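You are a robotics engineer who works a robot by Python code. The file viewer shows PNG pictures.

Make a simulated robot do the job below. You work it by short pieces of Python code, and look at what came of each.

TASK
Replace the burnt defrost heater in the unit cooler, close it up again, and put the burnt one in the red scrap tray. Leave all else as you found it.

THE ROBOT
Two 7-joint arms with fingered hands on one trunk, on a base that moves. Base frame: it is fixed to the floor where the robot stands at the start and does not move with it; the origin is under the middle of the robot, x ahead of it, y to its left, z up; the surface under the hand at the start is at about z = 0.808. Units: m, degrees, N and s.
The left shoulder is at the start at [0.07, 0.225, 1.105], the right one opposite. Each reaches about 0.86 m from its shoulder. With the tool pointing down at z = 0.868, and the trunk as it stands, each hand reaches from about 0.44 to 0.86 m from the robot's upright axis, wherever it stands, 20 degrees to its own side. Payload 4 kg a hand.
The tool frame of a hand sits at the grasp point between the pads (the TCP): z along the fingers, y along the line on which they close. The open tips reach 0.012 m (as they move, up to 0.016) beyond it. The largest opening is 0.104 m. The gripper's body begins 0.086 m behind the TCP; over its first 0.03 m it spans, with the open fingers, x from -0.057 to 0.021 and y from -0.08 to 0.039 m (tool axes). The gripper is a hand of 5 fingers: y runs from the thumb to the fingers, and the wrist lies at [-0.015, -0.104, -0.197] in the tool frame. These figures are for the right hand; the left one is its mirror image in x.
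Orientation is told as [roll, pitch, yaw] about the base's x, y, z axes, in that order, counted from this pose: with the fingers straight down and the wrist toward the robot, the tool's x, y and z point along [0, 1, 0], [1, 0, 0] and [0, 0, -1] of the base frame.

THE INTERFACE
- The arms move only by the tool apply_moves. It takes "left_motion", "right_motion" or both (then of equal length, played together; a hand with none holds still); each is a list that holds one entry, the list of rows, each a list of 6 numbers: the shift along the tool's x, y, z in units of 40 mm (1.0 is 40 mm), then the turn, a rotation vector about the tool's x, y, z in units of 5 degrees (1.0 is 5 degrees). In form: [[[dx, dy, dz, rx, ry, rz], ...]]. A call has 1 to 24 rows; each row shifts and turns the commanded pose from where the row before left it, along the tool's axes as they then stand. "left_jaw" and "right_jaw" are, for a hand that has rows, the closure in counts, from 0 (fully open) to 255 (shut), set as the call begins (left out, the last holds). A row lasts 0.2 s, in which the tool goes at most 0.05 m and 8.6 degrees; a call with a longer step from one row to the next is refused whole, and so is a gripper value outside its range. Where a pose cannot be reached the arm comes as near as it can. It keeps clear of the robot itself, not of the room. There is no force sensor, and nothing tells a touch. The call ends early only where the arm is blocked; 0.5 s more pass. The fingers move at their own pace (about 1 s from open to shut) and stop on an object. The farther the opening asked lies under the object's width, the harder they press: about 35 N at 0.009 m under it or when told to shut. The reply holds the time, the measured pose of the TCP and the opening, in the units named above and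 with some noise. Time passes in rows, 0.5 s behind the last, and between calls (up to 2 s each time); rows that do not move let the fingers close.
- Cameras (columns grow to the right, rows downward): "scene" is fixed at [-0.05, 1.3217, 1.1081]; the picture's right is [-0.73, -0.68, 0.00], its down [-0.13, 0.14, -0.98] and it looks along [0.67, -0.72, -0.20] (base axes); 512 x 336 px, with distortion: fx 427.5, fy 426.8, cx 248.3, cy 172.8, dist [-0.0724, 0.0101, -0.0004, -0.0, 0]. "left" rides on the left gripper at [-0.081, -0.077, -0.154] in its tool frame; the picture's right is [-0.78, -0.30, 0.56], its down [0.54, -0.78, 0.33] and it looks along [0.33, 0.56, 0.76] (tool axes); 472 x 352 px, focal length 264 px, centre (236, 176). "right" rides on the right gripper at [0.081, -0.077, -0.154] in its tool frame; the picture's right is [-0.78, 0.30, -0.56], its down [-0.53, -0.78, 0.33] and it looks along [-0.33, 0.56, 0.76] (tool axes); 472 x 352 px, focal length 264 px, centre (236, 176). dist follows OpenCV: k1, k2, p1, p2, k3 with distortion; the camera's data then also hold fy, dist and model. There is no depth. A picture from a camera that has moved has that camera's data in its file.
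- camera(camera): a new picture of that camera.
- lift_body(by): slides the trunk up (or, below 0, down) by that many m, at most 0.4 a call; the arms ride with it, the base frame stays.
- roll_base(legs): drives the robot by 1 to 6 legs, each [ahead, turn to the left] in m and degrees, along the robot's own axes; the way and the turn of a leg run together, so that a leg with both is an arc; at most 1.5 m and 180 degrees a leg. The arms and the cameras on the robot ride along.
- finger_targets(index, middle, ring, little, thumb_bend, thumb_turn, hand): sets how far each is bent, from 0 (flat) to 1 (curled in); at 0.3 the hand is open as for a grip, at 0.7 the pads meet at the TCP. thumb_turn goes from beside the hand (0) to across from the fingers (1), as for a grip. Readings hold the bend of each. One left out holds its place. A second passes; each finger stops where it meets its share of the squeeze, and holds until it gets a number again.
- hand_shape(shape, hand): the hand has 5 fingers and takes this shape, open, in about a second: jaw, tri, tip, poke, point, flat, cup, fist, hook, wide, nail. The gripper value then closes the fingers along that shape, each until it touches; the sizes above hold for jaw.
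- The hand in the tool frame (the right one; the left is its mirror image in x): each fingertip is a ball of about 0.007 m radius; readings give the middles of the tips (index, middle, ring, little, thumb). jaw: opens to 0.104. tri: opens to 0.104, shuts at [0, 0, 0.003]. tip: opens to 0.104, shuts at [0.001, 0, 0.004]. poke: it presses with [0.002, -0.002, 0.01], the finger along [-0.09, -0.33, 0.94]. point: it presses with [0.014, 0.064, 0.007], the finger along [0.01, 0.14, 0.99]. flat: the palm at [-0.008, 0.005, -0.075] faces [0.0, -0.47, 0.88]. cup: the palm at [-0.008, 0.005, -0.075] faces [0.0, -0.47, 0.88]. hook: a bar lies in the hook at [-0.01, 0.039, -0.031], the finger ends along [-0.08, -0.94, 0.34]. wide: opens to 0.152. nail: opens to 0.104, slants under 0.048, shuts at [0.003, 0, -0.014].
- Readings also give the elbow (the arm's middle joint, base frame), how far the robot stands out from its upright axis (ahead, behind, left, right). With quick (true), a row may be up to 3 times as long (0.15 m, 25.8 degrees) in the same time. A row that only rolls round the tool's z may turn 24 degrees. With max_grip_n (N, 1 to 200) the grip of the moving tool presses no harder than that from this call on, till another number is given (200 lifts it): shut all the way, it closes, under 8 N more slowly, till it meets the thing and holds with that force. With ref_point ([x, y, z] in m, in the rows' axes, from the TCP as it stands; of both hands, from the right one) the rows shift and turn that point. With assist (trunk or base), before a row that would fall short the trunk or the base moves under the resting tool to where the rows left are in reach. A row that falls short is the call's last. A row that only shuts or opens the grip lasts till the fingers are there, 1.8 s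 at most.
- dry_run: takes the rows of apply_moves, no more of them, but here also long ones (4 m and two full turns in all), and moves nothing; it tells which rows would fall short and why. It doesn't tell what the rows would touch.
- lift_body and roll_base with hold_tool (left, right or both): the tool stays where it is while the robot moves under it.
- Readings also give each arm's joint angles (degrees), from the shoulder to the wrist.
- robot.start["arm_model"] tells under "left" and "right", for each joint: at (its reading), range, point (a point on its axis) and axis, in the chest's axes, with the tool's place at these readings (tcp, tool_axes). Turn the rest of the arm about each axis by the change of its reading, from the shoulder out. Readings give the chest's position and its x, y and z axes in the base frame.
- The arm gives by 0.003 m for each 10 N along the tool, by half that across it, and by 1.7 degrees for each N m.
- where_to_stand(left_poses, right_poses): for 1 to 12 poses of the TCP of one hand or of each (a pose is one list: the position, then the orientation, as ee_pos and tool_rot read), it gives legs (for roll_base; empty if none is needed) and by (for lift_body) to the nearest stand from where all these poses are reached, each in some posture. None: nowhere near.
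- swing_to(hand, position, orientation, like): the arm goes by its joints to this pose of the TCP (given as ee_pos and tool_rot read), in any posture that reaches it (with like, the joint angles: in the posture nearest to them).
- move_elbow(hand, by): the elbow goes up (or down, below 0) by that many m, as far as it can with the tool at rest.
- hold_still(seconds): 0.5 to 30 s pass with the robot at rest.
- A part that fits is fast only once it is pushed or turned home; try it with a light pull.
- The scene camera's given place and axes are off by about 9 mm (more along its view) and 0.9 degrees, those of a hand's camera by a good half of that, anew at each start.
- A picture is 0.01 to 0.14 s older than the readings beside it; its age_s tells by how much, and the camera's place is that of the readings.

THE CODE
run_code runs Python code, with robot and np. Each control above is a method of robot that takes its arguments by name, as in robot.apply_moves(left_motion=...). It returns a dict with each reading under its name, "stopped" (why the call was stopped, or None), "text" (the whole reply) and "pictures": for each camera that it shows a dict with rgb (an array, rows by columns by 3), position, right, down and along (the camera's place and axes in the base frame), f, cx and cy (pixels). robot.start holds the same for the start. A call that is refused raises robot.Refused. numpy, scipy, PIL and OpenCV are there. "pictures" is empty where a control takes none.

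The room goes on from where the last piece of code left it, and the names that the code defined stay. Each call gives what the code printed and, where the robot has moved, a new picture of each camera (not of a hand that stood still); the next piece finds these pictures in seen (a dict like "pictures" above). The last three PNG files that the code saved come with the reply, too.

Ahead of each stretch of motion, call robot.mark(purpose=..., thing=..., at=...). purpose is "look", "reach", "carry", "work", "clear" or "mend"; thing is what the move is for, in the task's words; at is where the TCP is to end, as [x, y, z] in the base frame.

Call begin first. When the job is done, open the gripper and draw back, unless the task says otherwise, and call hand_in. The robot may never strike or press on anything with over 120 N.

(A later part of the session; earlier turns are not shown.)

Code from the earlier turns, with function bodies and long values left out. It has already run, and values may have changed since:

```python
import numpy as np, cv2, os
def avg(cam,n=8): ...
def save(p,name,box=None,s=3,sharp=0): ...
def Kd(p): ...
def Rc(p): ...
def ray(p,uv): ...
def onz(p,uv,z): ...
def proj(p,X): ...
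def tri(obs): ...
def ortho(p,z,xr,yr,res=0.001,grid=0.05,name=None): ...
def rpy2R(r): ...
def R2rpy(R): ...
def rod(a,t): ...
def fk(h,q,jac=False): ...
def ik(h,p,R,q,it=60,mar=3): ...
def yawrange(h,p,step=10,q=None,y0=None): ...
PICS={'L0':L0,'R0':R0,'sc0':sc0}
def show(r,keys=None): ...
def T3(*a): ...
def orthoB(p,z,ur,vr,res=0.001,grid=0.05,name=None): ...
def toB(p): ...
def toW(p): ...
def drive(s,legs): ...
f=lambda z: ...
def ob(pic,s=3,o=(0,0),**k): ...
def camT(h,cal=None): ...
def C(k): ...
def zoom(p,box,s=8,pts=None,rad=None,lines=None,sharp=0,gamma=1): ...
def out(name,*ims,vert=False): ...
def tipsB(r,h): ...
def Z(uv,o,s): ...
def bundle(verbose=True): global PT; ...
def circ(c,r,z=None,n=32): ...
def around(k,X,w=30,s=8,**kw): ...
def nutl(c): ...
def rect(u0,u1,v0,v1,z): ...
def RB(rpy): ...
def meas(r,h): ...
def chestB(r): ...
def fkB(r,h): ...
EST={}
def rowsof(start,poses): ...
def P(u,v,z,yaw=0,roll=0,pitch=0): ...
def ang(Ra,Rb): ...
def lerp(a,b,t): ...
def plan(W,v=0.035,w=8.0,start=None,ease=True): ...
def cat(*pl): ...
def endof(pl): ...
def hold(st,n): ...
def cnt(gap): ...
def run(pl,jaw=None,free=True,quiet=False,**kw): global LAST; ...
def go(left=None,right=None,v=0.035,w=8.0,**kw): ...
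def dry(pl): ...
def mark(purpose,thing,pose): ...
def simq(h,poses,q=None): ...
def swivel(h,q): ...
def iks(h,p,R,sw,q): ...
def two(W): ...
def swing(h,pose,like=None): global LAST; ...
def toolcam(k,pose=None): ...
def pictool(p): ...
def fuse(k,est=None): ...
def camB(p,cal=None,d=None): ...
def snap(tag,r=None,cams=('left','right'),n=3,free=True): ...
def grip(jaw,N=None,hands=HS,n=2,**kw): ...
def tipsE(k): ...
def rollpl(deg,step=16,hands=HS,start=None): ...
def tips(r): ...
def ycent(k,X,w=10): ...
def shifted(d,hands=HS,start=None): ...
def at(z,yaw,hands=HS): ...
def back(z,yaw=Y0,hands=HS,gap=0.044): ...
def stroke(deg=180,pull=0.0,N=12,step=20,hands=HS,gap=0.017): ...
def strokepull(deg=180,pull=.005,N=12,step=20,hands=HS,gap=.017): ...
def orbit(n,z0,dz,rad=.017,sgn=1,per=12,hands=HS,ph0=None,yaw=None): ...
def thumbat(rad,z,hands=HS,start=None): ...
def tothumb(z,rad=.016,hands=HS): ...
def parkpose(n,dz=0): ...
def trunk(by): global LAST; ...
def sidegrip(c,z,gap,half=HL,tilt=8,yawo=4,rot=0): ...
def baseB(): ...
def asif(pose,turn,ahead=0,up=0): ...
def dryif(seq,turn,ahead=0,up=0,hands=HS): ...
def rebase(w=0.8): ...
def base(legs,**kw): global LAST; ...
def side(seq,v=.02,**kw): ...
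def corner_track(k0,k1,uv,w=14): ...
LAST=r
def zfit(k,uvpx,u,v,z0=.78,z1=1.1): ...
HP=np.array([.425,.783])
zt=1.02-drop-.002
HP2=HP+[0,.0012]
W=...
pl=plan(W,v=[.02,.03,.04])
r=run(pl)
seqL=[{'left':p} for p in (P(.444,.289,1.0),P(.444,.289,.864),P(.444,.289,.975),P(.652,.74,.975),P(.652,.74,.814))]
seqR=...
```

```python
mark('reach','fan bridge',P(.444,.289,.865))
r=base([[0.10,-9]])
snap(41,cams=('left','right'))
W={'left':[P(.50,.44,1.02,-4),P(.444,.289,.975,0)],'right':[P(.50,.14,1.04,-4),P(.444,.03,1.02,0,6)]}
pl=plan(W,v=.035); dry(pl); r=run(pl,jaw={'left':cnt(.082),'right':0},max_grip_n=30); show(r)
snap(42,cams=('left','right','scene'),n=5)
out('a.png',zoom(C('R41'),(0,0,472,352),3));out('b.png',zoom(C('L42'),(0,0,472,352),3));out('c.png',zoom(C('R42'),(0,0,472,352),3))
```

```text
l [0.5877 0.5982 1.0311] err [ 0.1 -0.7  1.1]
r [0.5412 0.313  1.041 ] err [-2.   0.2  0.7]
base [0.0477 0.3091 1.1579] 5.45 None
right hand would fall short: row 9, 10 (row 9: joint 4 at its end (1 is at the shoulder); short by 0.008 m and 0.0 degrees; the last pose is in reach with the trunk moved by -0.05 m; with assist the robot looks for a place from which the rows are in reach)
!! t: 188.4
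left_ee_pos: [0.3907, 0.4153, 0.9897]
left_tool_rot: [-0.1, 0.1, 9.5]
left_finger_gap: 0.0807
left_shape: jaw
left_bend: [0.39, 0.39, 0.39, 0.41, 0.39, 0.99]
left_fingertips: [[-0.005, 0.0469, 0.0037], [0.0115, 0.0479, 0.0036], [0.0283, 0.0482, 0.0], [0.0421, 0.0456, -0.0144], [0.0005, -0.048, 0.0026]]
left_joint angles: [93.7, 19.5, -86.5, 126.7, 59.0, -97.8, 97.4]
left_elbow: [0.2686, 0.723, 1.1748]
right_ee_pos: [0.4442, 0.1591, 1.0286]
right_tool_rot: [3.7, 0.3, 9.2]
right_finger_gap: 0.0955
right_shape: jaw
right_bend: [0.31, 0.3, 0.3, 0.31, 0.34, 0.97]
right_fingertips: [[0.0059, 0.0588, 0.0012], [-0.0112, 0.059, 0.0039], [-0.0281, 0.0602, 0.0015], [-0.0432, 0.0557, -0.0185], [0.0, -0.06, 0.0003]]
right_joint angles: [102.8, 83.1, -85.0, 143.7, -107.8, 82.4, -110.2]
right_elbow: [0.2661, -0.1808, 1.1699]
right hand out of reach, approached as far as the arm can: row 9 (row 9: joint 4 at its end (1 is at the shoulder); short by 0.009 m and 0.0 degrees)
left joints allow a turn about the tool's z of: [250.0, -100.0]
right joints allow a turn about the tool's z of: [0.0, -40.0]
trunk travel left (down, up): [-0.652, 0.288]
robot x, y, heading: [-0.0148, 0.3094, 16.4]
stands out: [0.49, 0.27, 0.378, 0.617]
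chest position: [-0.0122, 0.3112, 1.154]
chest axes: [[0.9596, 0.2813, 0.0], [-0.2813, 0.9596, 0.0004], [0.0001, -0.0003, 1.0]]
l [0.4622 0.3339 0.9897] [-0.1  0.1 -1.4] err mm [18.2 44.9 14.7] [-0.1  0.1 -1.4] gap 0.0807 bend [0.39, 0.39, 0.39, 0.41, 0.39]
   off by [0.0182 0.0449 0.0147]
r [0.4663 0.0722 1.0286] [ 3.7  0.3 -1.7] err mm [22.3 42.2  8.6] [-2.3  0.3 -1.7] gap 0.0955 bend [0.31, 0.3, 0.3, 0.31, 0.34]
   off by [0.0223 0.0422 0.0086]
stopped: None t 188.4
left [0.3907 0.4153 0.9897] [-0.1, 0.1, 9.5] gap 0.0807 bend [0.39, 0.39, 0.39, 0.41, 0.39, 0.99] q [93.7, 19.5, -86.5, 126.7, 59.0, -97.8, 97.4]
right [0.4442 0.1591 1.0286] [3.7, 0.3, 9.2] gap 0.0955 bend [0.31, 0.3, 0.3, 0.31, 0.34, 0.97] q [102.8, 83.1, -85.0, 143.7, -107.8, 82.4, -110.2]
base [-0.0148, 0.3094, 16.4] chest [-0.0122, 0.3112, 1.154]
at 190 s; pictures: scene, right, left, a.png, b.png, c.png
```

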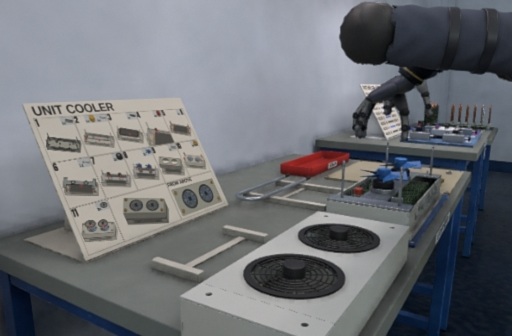

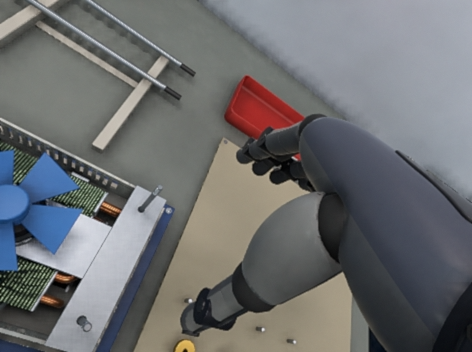

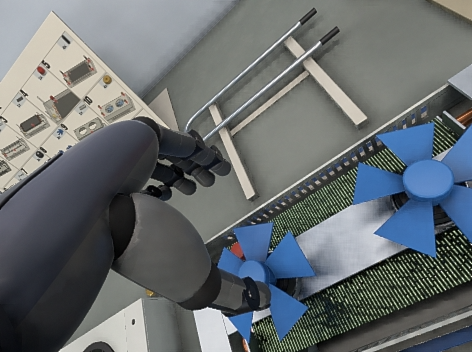

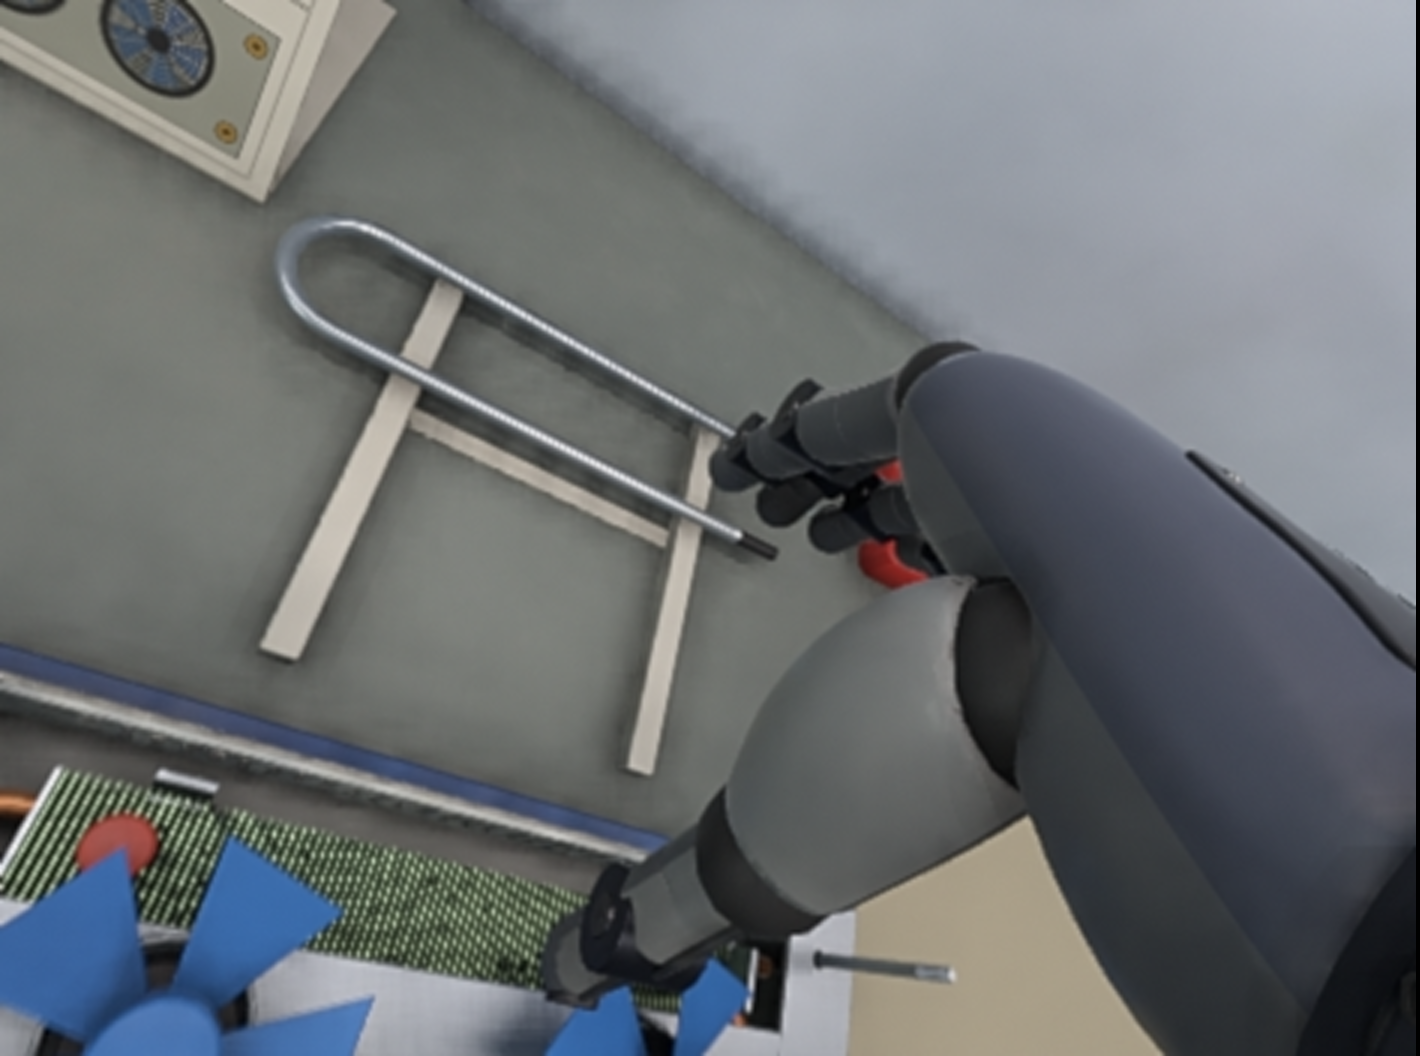

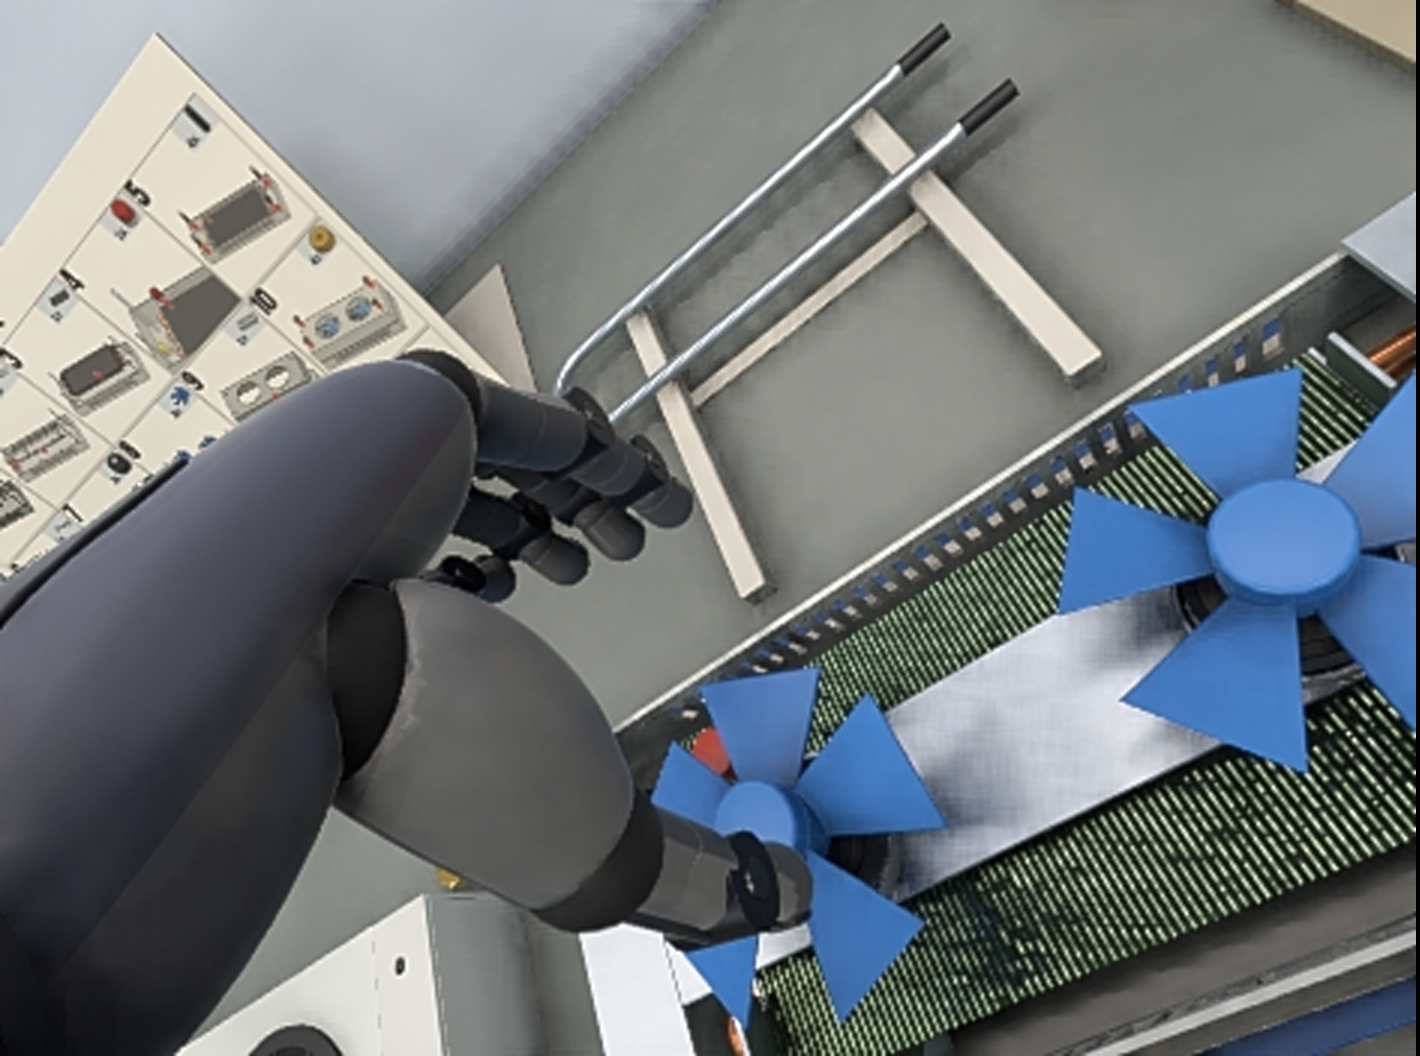

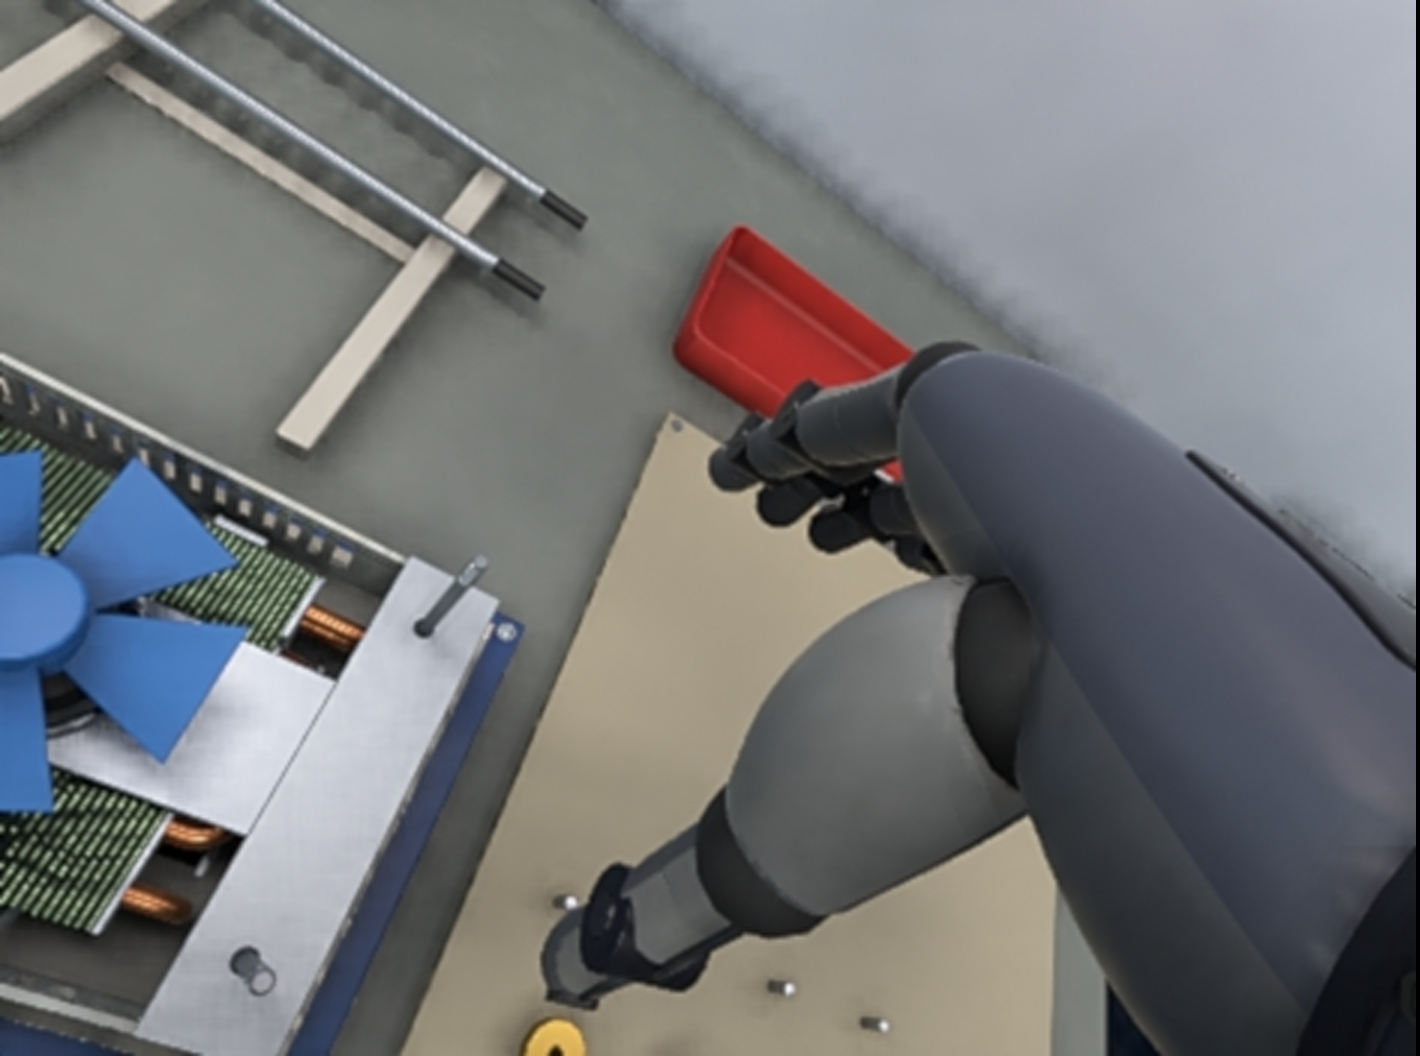

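```python
for k in ('L42','R42'): fuse(k); EST[PICS[k]['cam']]=PICS[k]['est']
_run=run
def run(pl,check=True,**kw):
    if check:
        n=len(next(iter(pl.values()))); idx=np.unique(np.round(np.linspace(0,n-1,min(n,24))).astype(int))
        t=robot.dry_run(**{h+'_motion':[rowsof(EST[h],[pl[h][i] for i in idx])] for h in pl})['text']
        if 'every row is in reach' not in t: raise RuntimeError('\n'.join(l for l in t.split('\n') if 'fingertips' not in l))
    r=_run(pl,**kw)
    if r['stopped'] or 'short' in r['text']:
        for h in pl: EST[h]=meas(r,h)
    return r
def tri3(**o): 
    for n,L in o.items():
        X,e=tri([(C(k),Z(uv,(0,0),3)) for k,uv in L]); print(n,X,np.round(np.abs(e).max(),1))
tri3(coilFL=[('R40',(402,552)),('R41',(60,767))],tabFL1=[('R40',(453,578)),('R41',(159,771))],tabFL2=[('R40',(492,599)),('R41',(218,784))],
     red=[('R41',(117,847)),('R40',(443,606))],hFR=[('R41',(820,960)),('R42',(424,629))],sFR=[('R41',(950,974)),('R42',(480,563))],
     barFR=[('L42',(1341,244)),('R42',(413,557))],railR=[('R41',(654,770)),('R42',(307,447)),('L42',(1104,355))],railL=[('R41',(260,648)),('R40',(509,517)),('L42',(741,598))],
     blade=[('R40',(626,740)),('R41',(374,997)),('L42',(869,693))],blade2=[('R40',(603,677)),('R41',(343,911)),('L42',(821,667))],bladeR=[('L42',(1075,488)),('R41',(628,988))])
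out('a.png',ortho(C('L42'),0.8635,(0.34,0.55),(0.13,0.47),0.0003,0.02))
out('b.png',ortho(C('R42'),0.853,(0.34,0.55),(0.07,0.25),0.00025,0.02))
```

```text
coilFL [0.5071 0.4279 0.8585] 0.2
tabFL1 [0.5143 0.4025 0.8451] 0.3
tabFL2 [0.5146 0.3832 0.8467] 0.1
red [0.4886 0.4033 0.8753] 0.9
hFR [0.5033 0.1145 0.8668] 0.1
sFR [0.504  0.1145 0.9444] 0.2
barFR [0.5298 0.1317 0.8621] 0.1
railR [0.5742 0.1949 0.8147] 1.0
railL [0.5729 0.3899 0.8147] 0.6
blade [0.4639 0.3229 0.9114] 0.6
blade2 [0.4846 0.3376 0.9004] 1.5
bladeR [0.4792 0.2431 0.9208] 2.0
at 190 s; pictures: a.png, b.png
```

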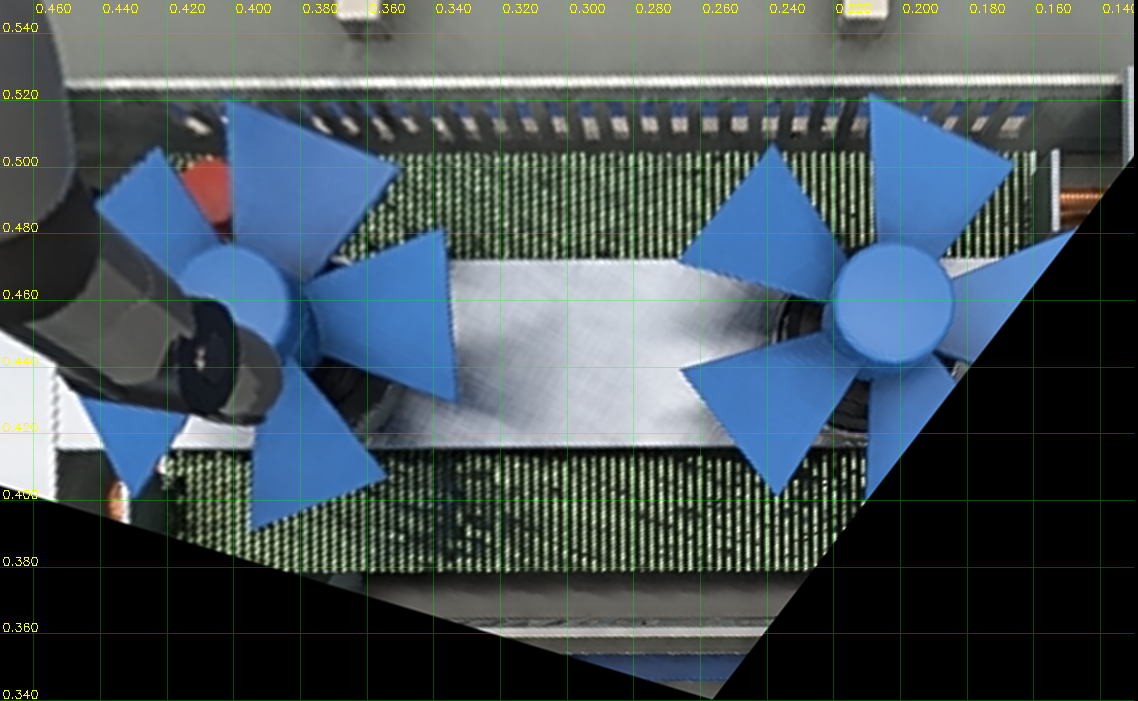

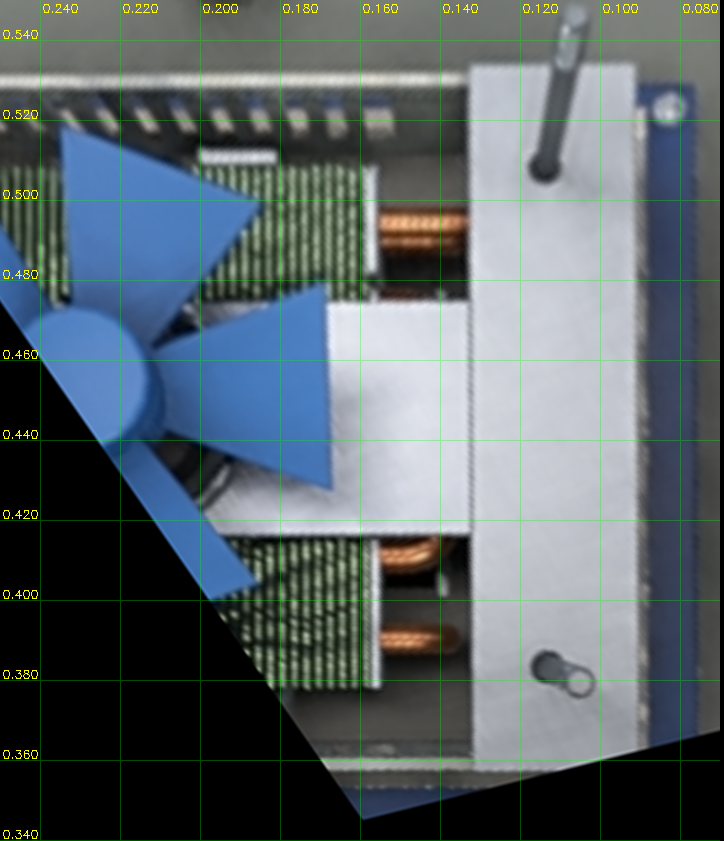

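```python
BG=lambda z,c=(.444,.2885): P(c[0],c[1],z,0,-3)
W={'left':[BG(.955),BG(.89),BG(.8625)],'right':[P(.475,.05,1.02,-2,5),P(.478,.035,1.005,-2,6),P(.478,.03,1.0,-2,6)]}
r=run(plan(W,v=[.03,.02,.01]),jaw={'left':0}); show(r)
snap(43,cams=('left','right','scene'),n=4)
out('a.png',zoom(C('L43'),(0,0,472,352),3));out('c.png',zoom(C('sc43'),(320,130,460,230),9,gamma=.8))
```

```text
l [0.4443 0.2891 0.8637] [-2.9 -0.4 -0.1] err mm [0.3 0.6 1.2] [ 0.1 -0.4 -0.1] gap 0.1029 bend [0.32, 0.3, 0.3, 0.3, 0.3]
r [0.479  0.0296 1.0015] [ 6.1 -0.2 -2.1] err mm [ 1.  -0.4  1.5] [ 0.1 -0.2 -0.1] gap 0.0955 bend [0.31, 0.3, 0.3, 0.31, 0.34]
stopped: None t 194.6
left [0.3816 0.3679 0.8637] [-2.9, -0.4, 10.8] gap 0.1029 bend [0.32, 0.3, 0.3, 0.3, 0.3, 0.97] q [80.3, 10.9, -102.3, 122.0, 37.9, -93.0, 109.8]
right [0.4648 0.1196 1.0015] [6.1, -0.2, 8.8] gap 0.0955 bend [0.31, 0.3, 0.3, 0.31, 0.34, 0.97] q [97.1, 92.7, -88.5, 140.5, -112.0, 70.7, -118.8]
base [-0.0148, 0.3094, 16.4] chest [-0.0112, 0.3107, 1.1602]
at 195 s; pictures: scene, right, left, a.png, c.png
```

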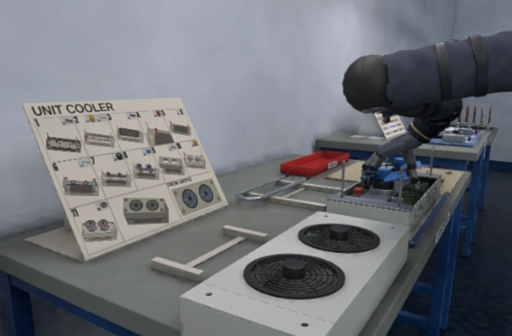

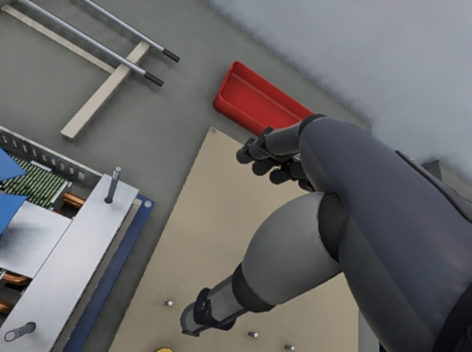

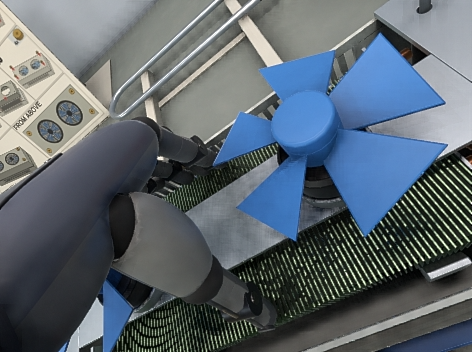

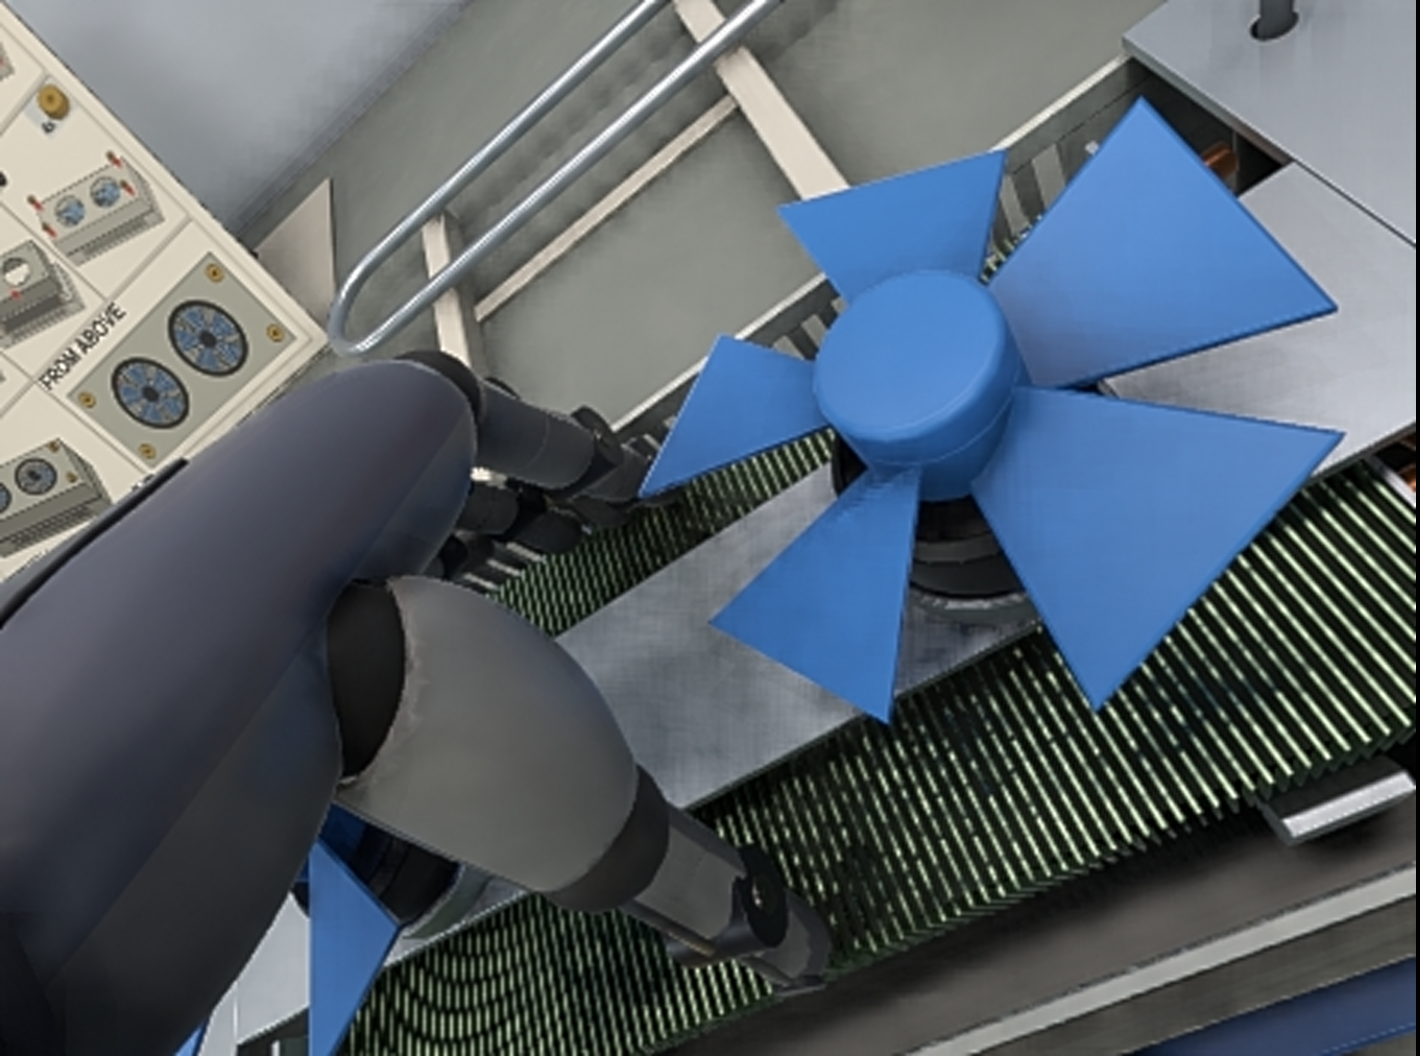

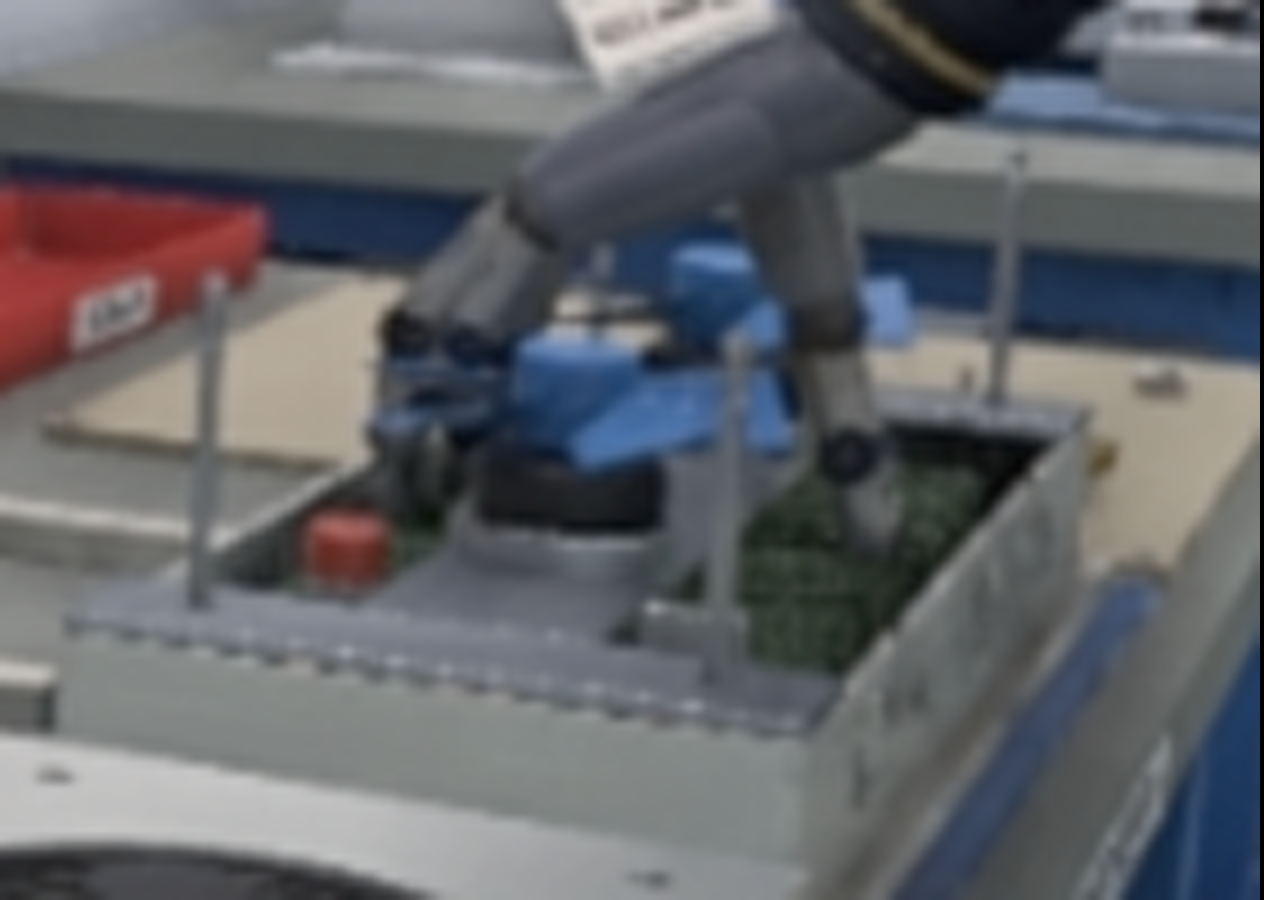

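```python
for z in (.846,.850,.854):
    print(z,[np.round(onz(C(k),Z(uv,(0,0),3),z),4) for k,uv in (('L43',(560,560)),('L43',(720,468)),('R41',(420,848)),('L42',(900,616)))])
print([np.round(onz(C('L43'),Z(uv,(0,0),3),.863),4) for uv in ((700,550),(760,768),(1123,39),(1275,26))])
print(LAST['left_fingertips'])
```

```text
0.846 [array([0.5086, 0.3292, 0.846 ]), array([0.5035, 0.27  , 0.846 ]), array([0.5104, 0.3069, 0.846 ]), array([0.5077, 0.3169, 0.846 ])]
0.85 [array([0.5052, 0.3265, 0.85  ]), array([0.5003, 0.2687, 0.85  ]), array([0.5101, 0.3079, 0.85  ]), array([0.506 , 0.3161, 0.85  ])]
0.854 [array([0.5018, 0.3238, 0.854 ]), array([0.497 , 0.2674, 0.854 ]), array([0.5098, 0.309 , 0.854 ]), array([0.5043, 0.3152, 0.854 ])]
[array([0.4716, 0.2774, 0.863 ]), array([0.4167, 0.2816, 0.863 ]), array([0.5292, 0.1333, 0.863 ]), array([0.5052, 0.1148, 0.863 ])]
[[-0.0065, 0.0555, 0.0046], [0.0106, 0.0596, 0.0036], [0.0283, 0.0587, -0.0007], [0.0423, 0.057, -0.0191], [0.0004, -0.0591, 0.0021]]
at 195 s; pictures: none, as the robot has not moved
```

```python
EST['left']=lerp(EST['left'],meas(LAST,'left'),.3)
go(left=BG(.8600),v=.004)
def fingers(hand,**k):
    global LAST
    r=robot.finger_targets(hand=hand,**k); LAST=r; print(r['stopped'],meas(r,hand)[0],'gap',r[hand+'_finger_gap'],r[hand+'_bend'],np.round(np.array(r[hand+'_fingertips'])*1000,1).tolist()); return r
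r=fingers('left',index=.7,middle=.7,ring=.7,thumb_bend=.7)
snap(44,cams=('left','right','scene'),free=False)
mark('carry','fan bridge with its fans',P(.652,.74,.812))
r=go(left=BG(.872),v=.004,free=False); print(np.round(np.array(r['left_fingertips'])*1000,1).tolist())
snap(45,cams=('left','right','scene'),free=False)
out('a.png',zoom(C('L44'),(130,0,472,352),2),zoom(C('L45'),(130,0,472,352),2))
out('b.png',zoom(C('R44'),(0,150,170,352),4),zoom(C('R45'),(0,150,170,352),4))
out('c.png',zoom(C('sc44'),(320,130,460,230),5,gamma=.8),zoom(C('sc45'),(320,130,460,230),5,gamma=.8))
```

```text
l [0.445  0.2891 0.8638] [-3.1 -1.   0.1] err mm [1.  0.6 3.8] [-0.1 -1.   0.1] gap 0.1029 bend [0.32, 0.3, 0.3, 0.31, 0.3]
None [0.4438 0.2877 0.868 ] gap 0.0437 [0.47, 0.47, 0.51, 0.31, 0.35, 0.99] [[-8.3, 30.6, 8.4], [11.1, 36.9, 3.1], [30.6, 30.0, 3.0], [43.5, 56.1, -19.6], [-3.3, -28.7, 6.7]]
l [0.4426 0.2881 0.8678] [-3.1  0.3 -0.3] err mm [-1.4 -0.4 -4.2] [-0.1  0.3 -0.3] gap 0.0434 bend [0.47, 0.47, 0.51, 0.31, 0.67]
[[-8.3, 30.6, 8.4], [11.1, 36.9, 3.1], [30.6, 30.0, 3.0], [43.5, 56.1, -19.6], [-3.3, -28.7, 6.7]]
at 201 s; pictures: scene, left, a.png, b.png, c.png
```

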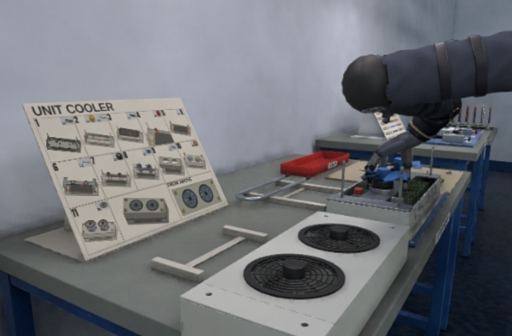

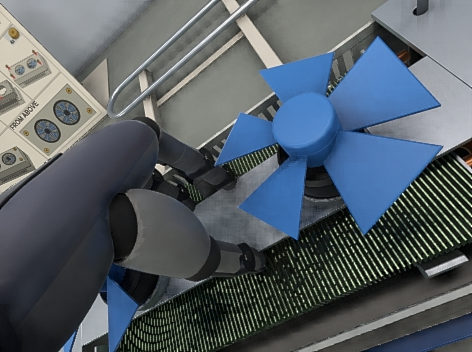

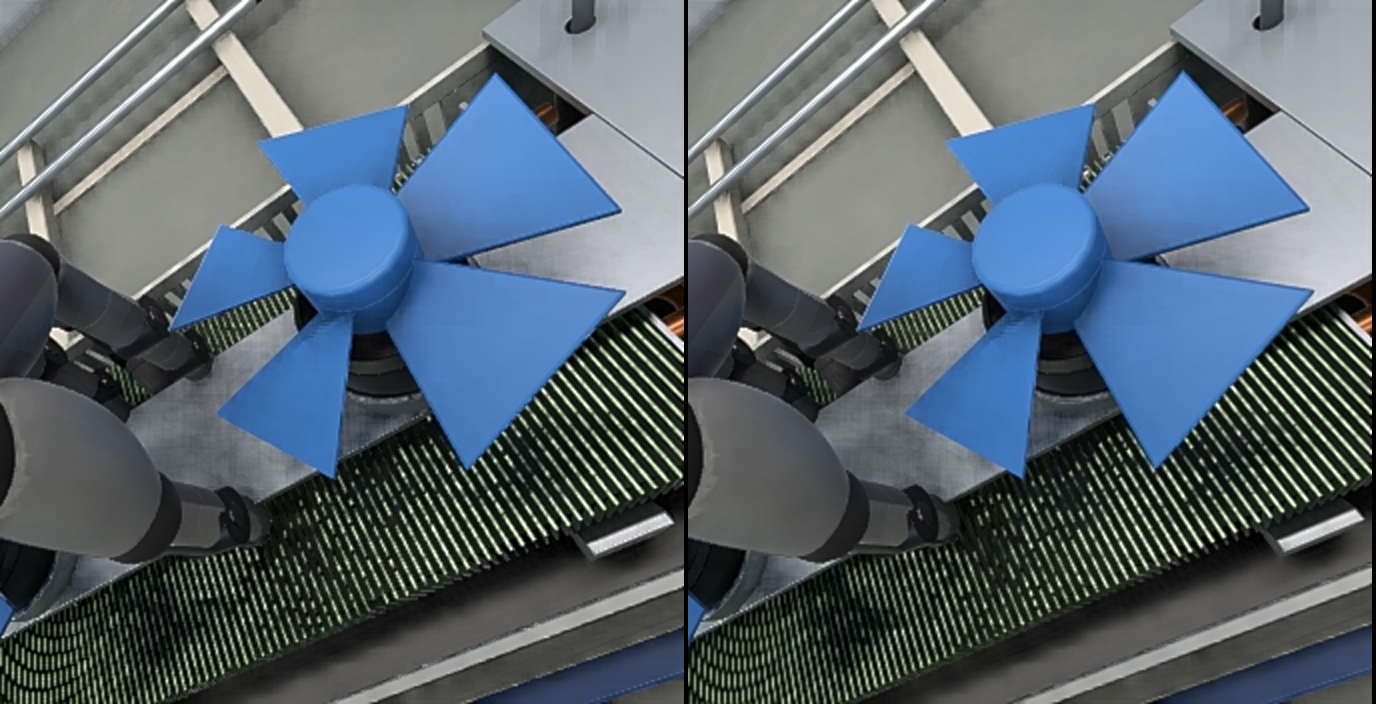

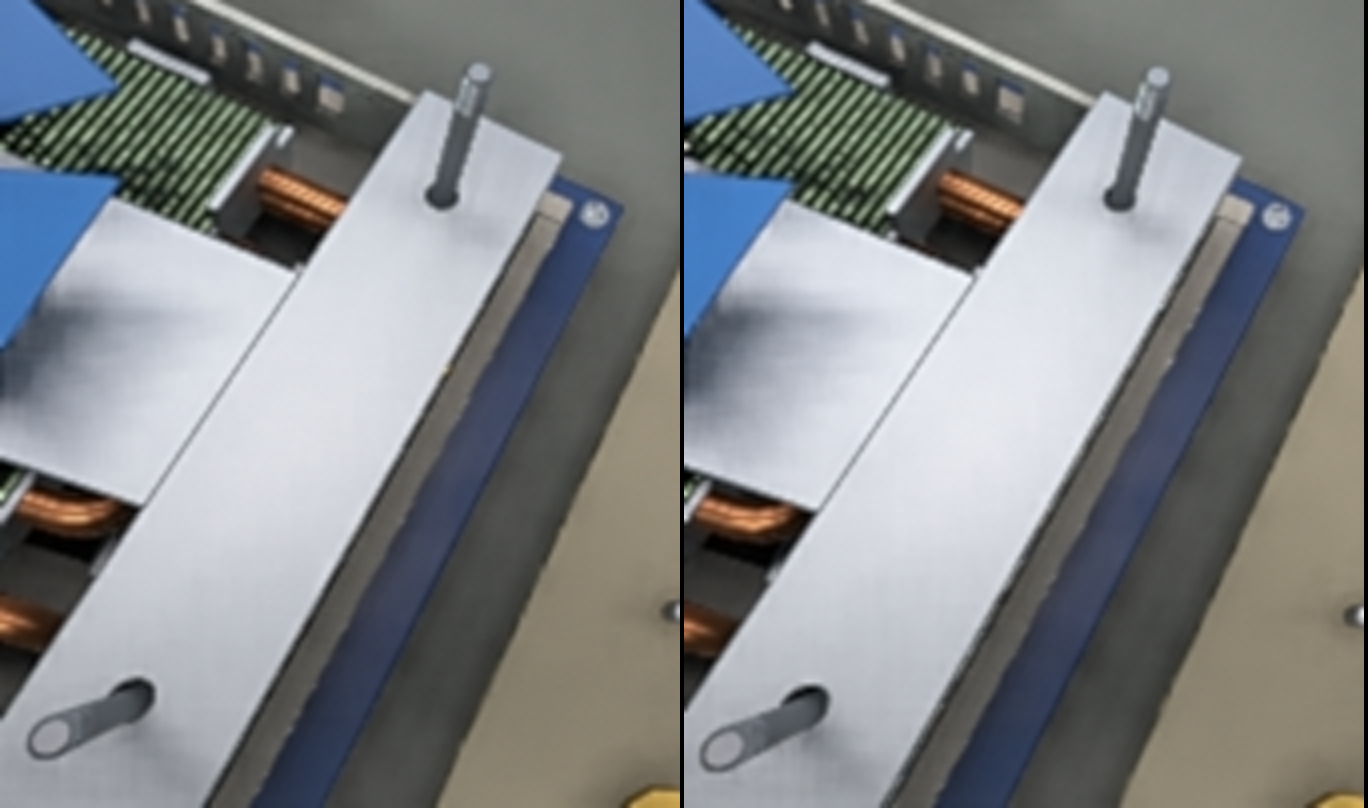

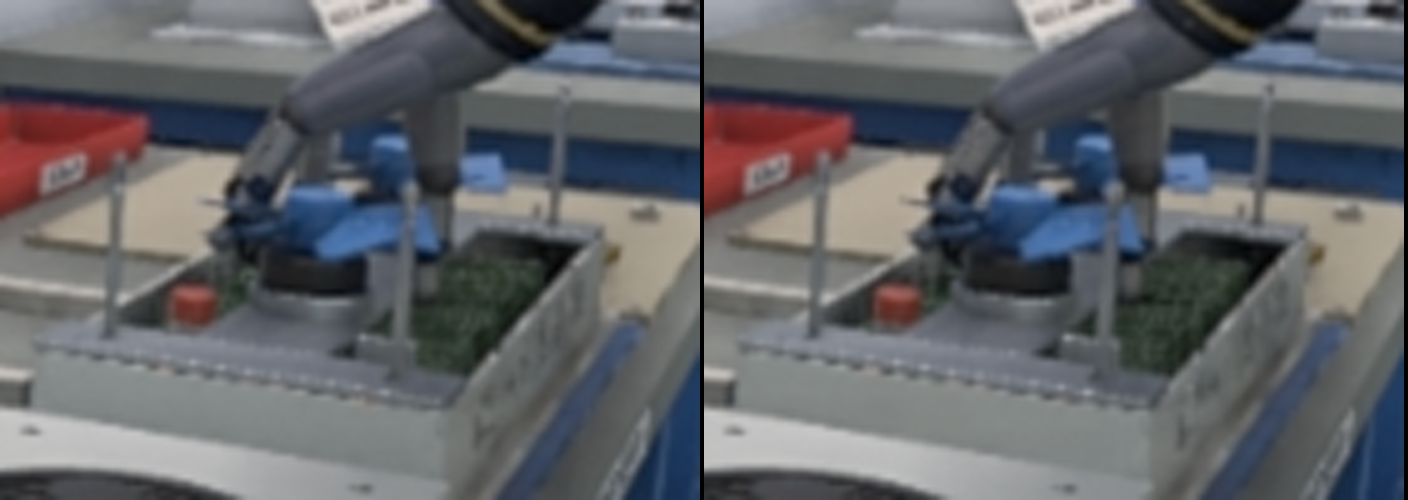

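```python
r=go(left=BG(.881),v=.004,free=False); print(np.round(np.array(r['left_fingertips'])*1000,1).tolist(),r['left_bend'])
snap(46,cams=('left','right','scene'),free=False)
out('a.png',zoom(C('L45'),(130,0,472,352),2),zoom(C('L46'),(130,0,472,352),2))
out('b.png',zoom(C('R45'),(0,150,170,352),4),zoom(C('R46'),(0,150,170,352),4))
out('c.png',zoom(C('sc45'),(320,130,460,230),5,gamma=.8),zoom(C('sc46'),(320,130,460,230),5,gamma=.8))
```

```text
l [0.4436 0.2884 0.8778] [-3.   0.2 -0.2] err mm [-0.4 -0.1 -3.2] [ 0.   0.2 -0.2] gap 0.0435 bend [0.48, 0.47, 0.52, 0.31, 0.35]
[[-7.6, 30.1, 8.6], [11.1, 36.9, 3.1], [31.0, 29.2, 3.9], [43.5, 56.1, -19.6], [-3.3, -28.7, 6.7]] [0.48, 0.47, 0.52, 0.31, 0.35, 0.99]
at 205 s; pictures: scene, left, a.png, b.png, c.png
```

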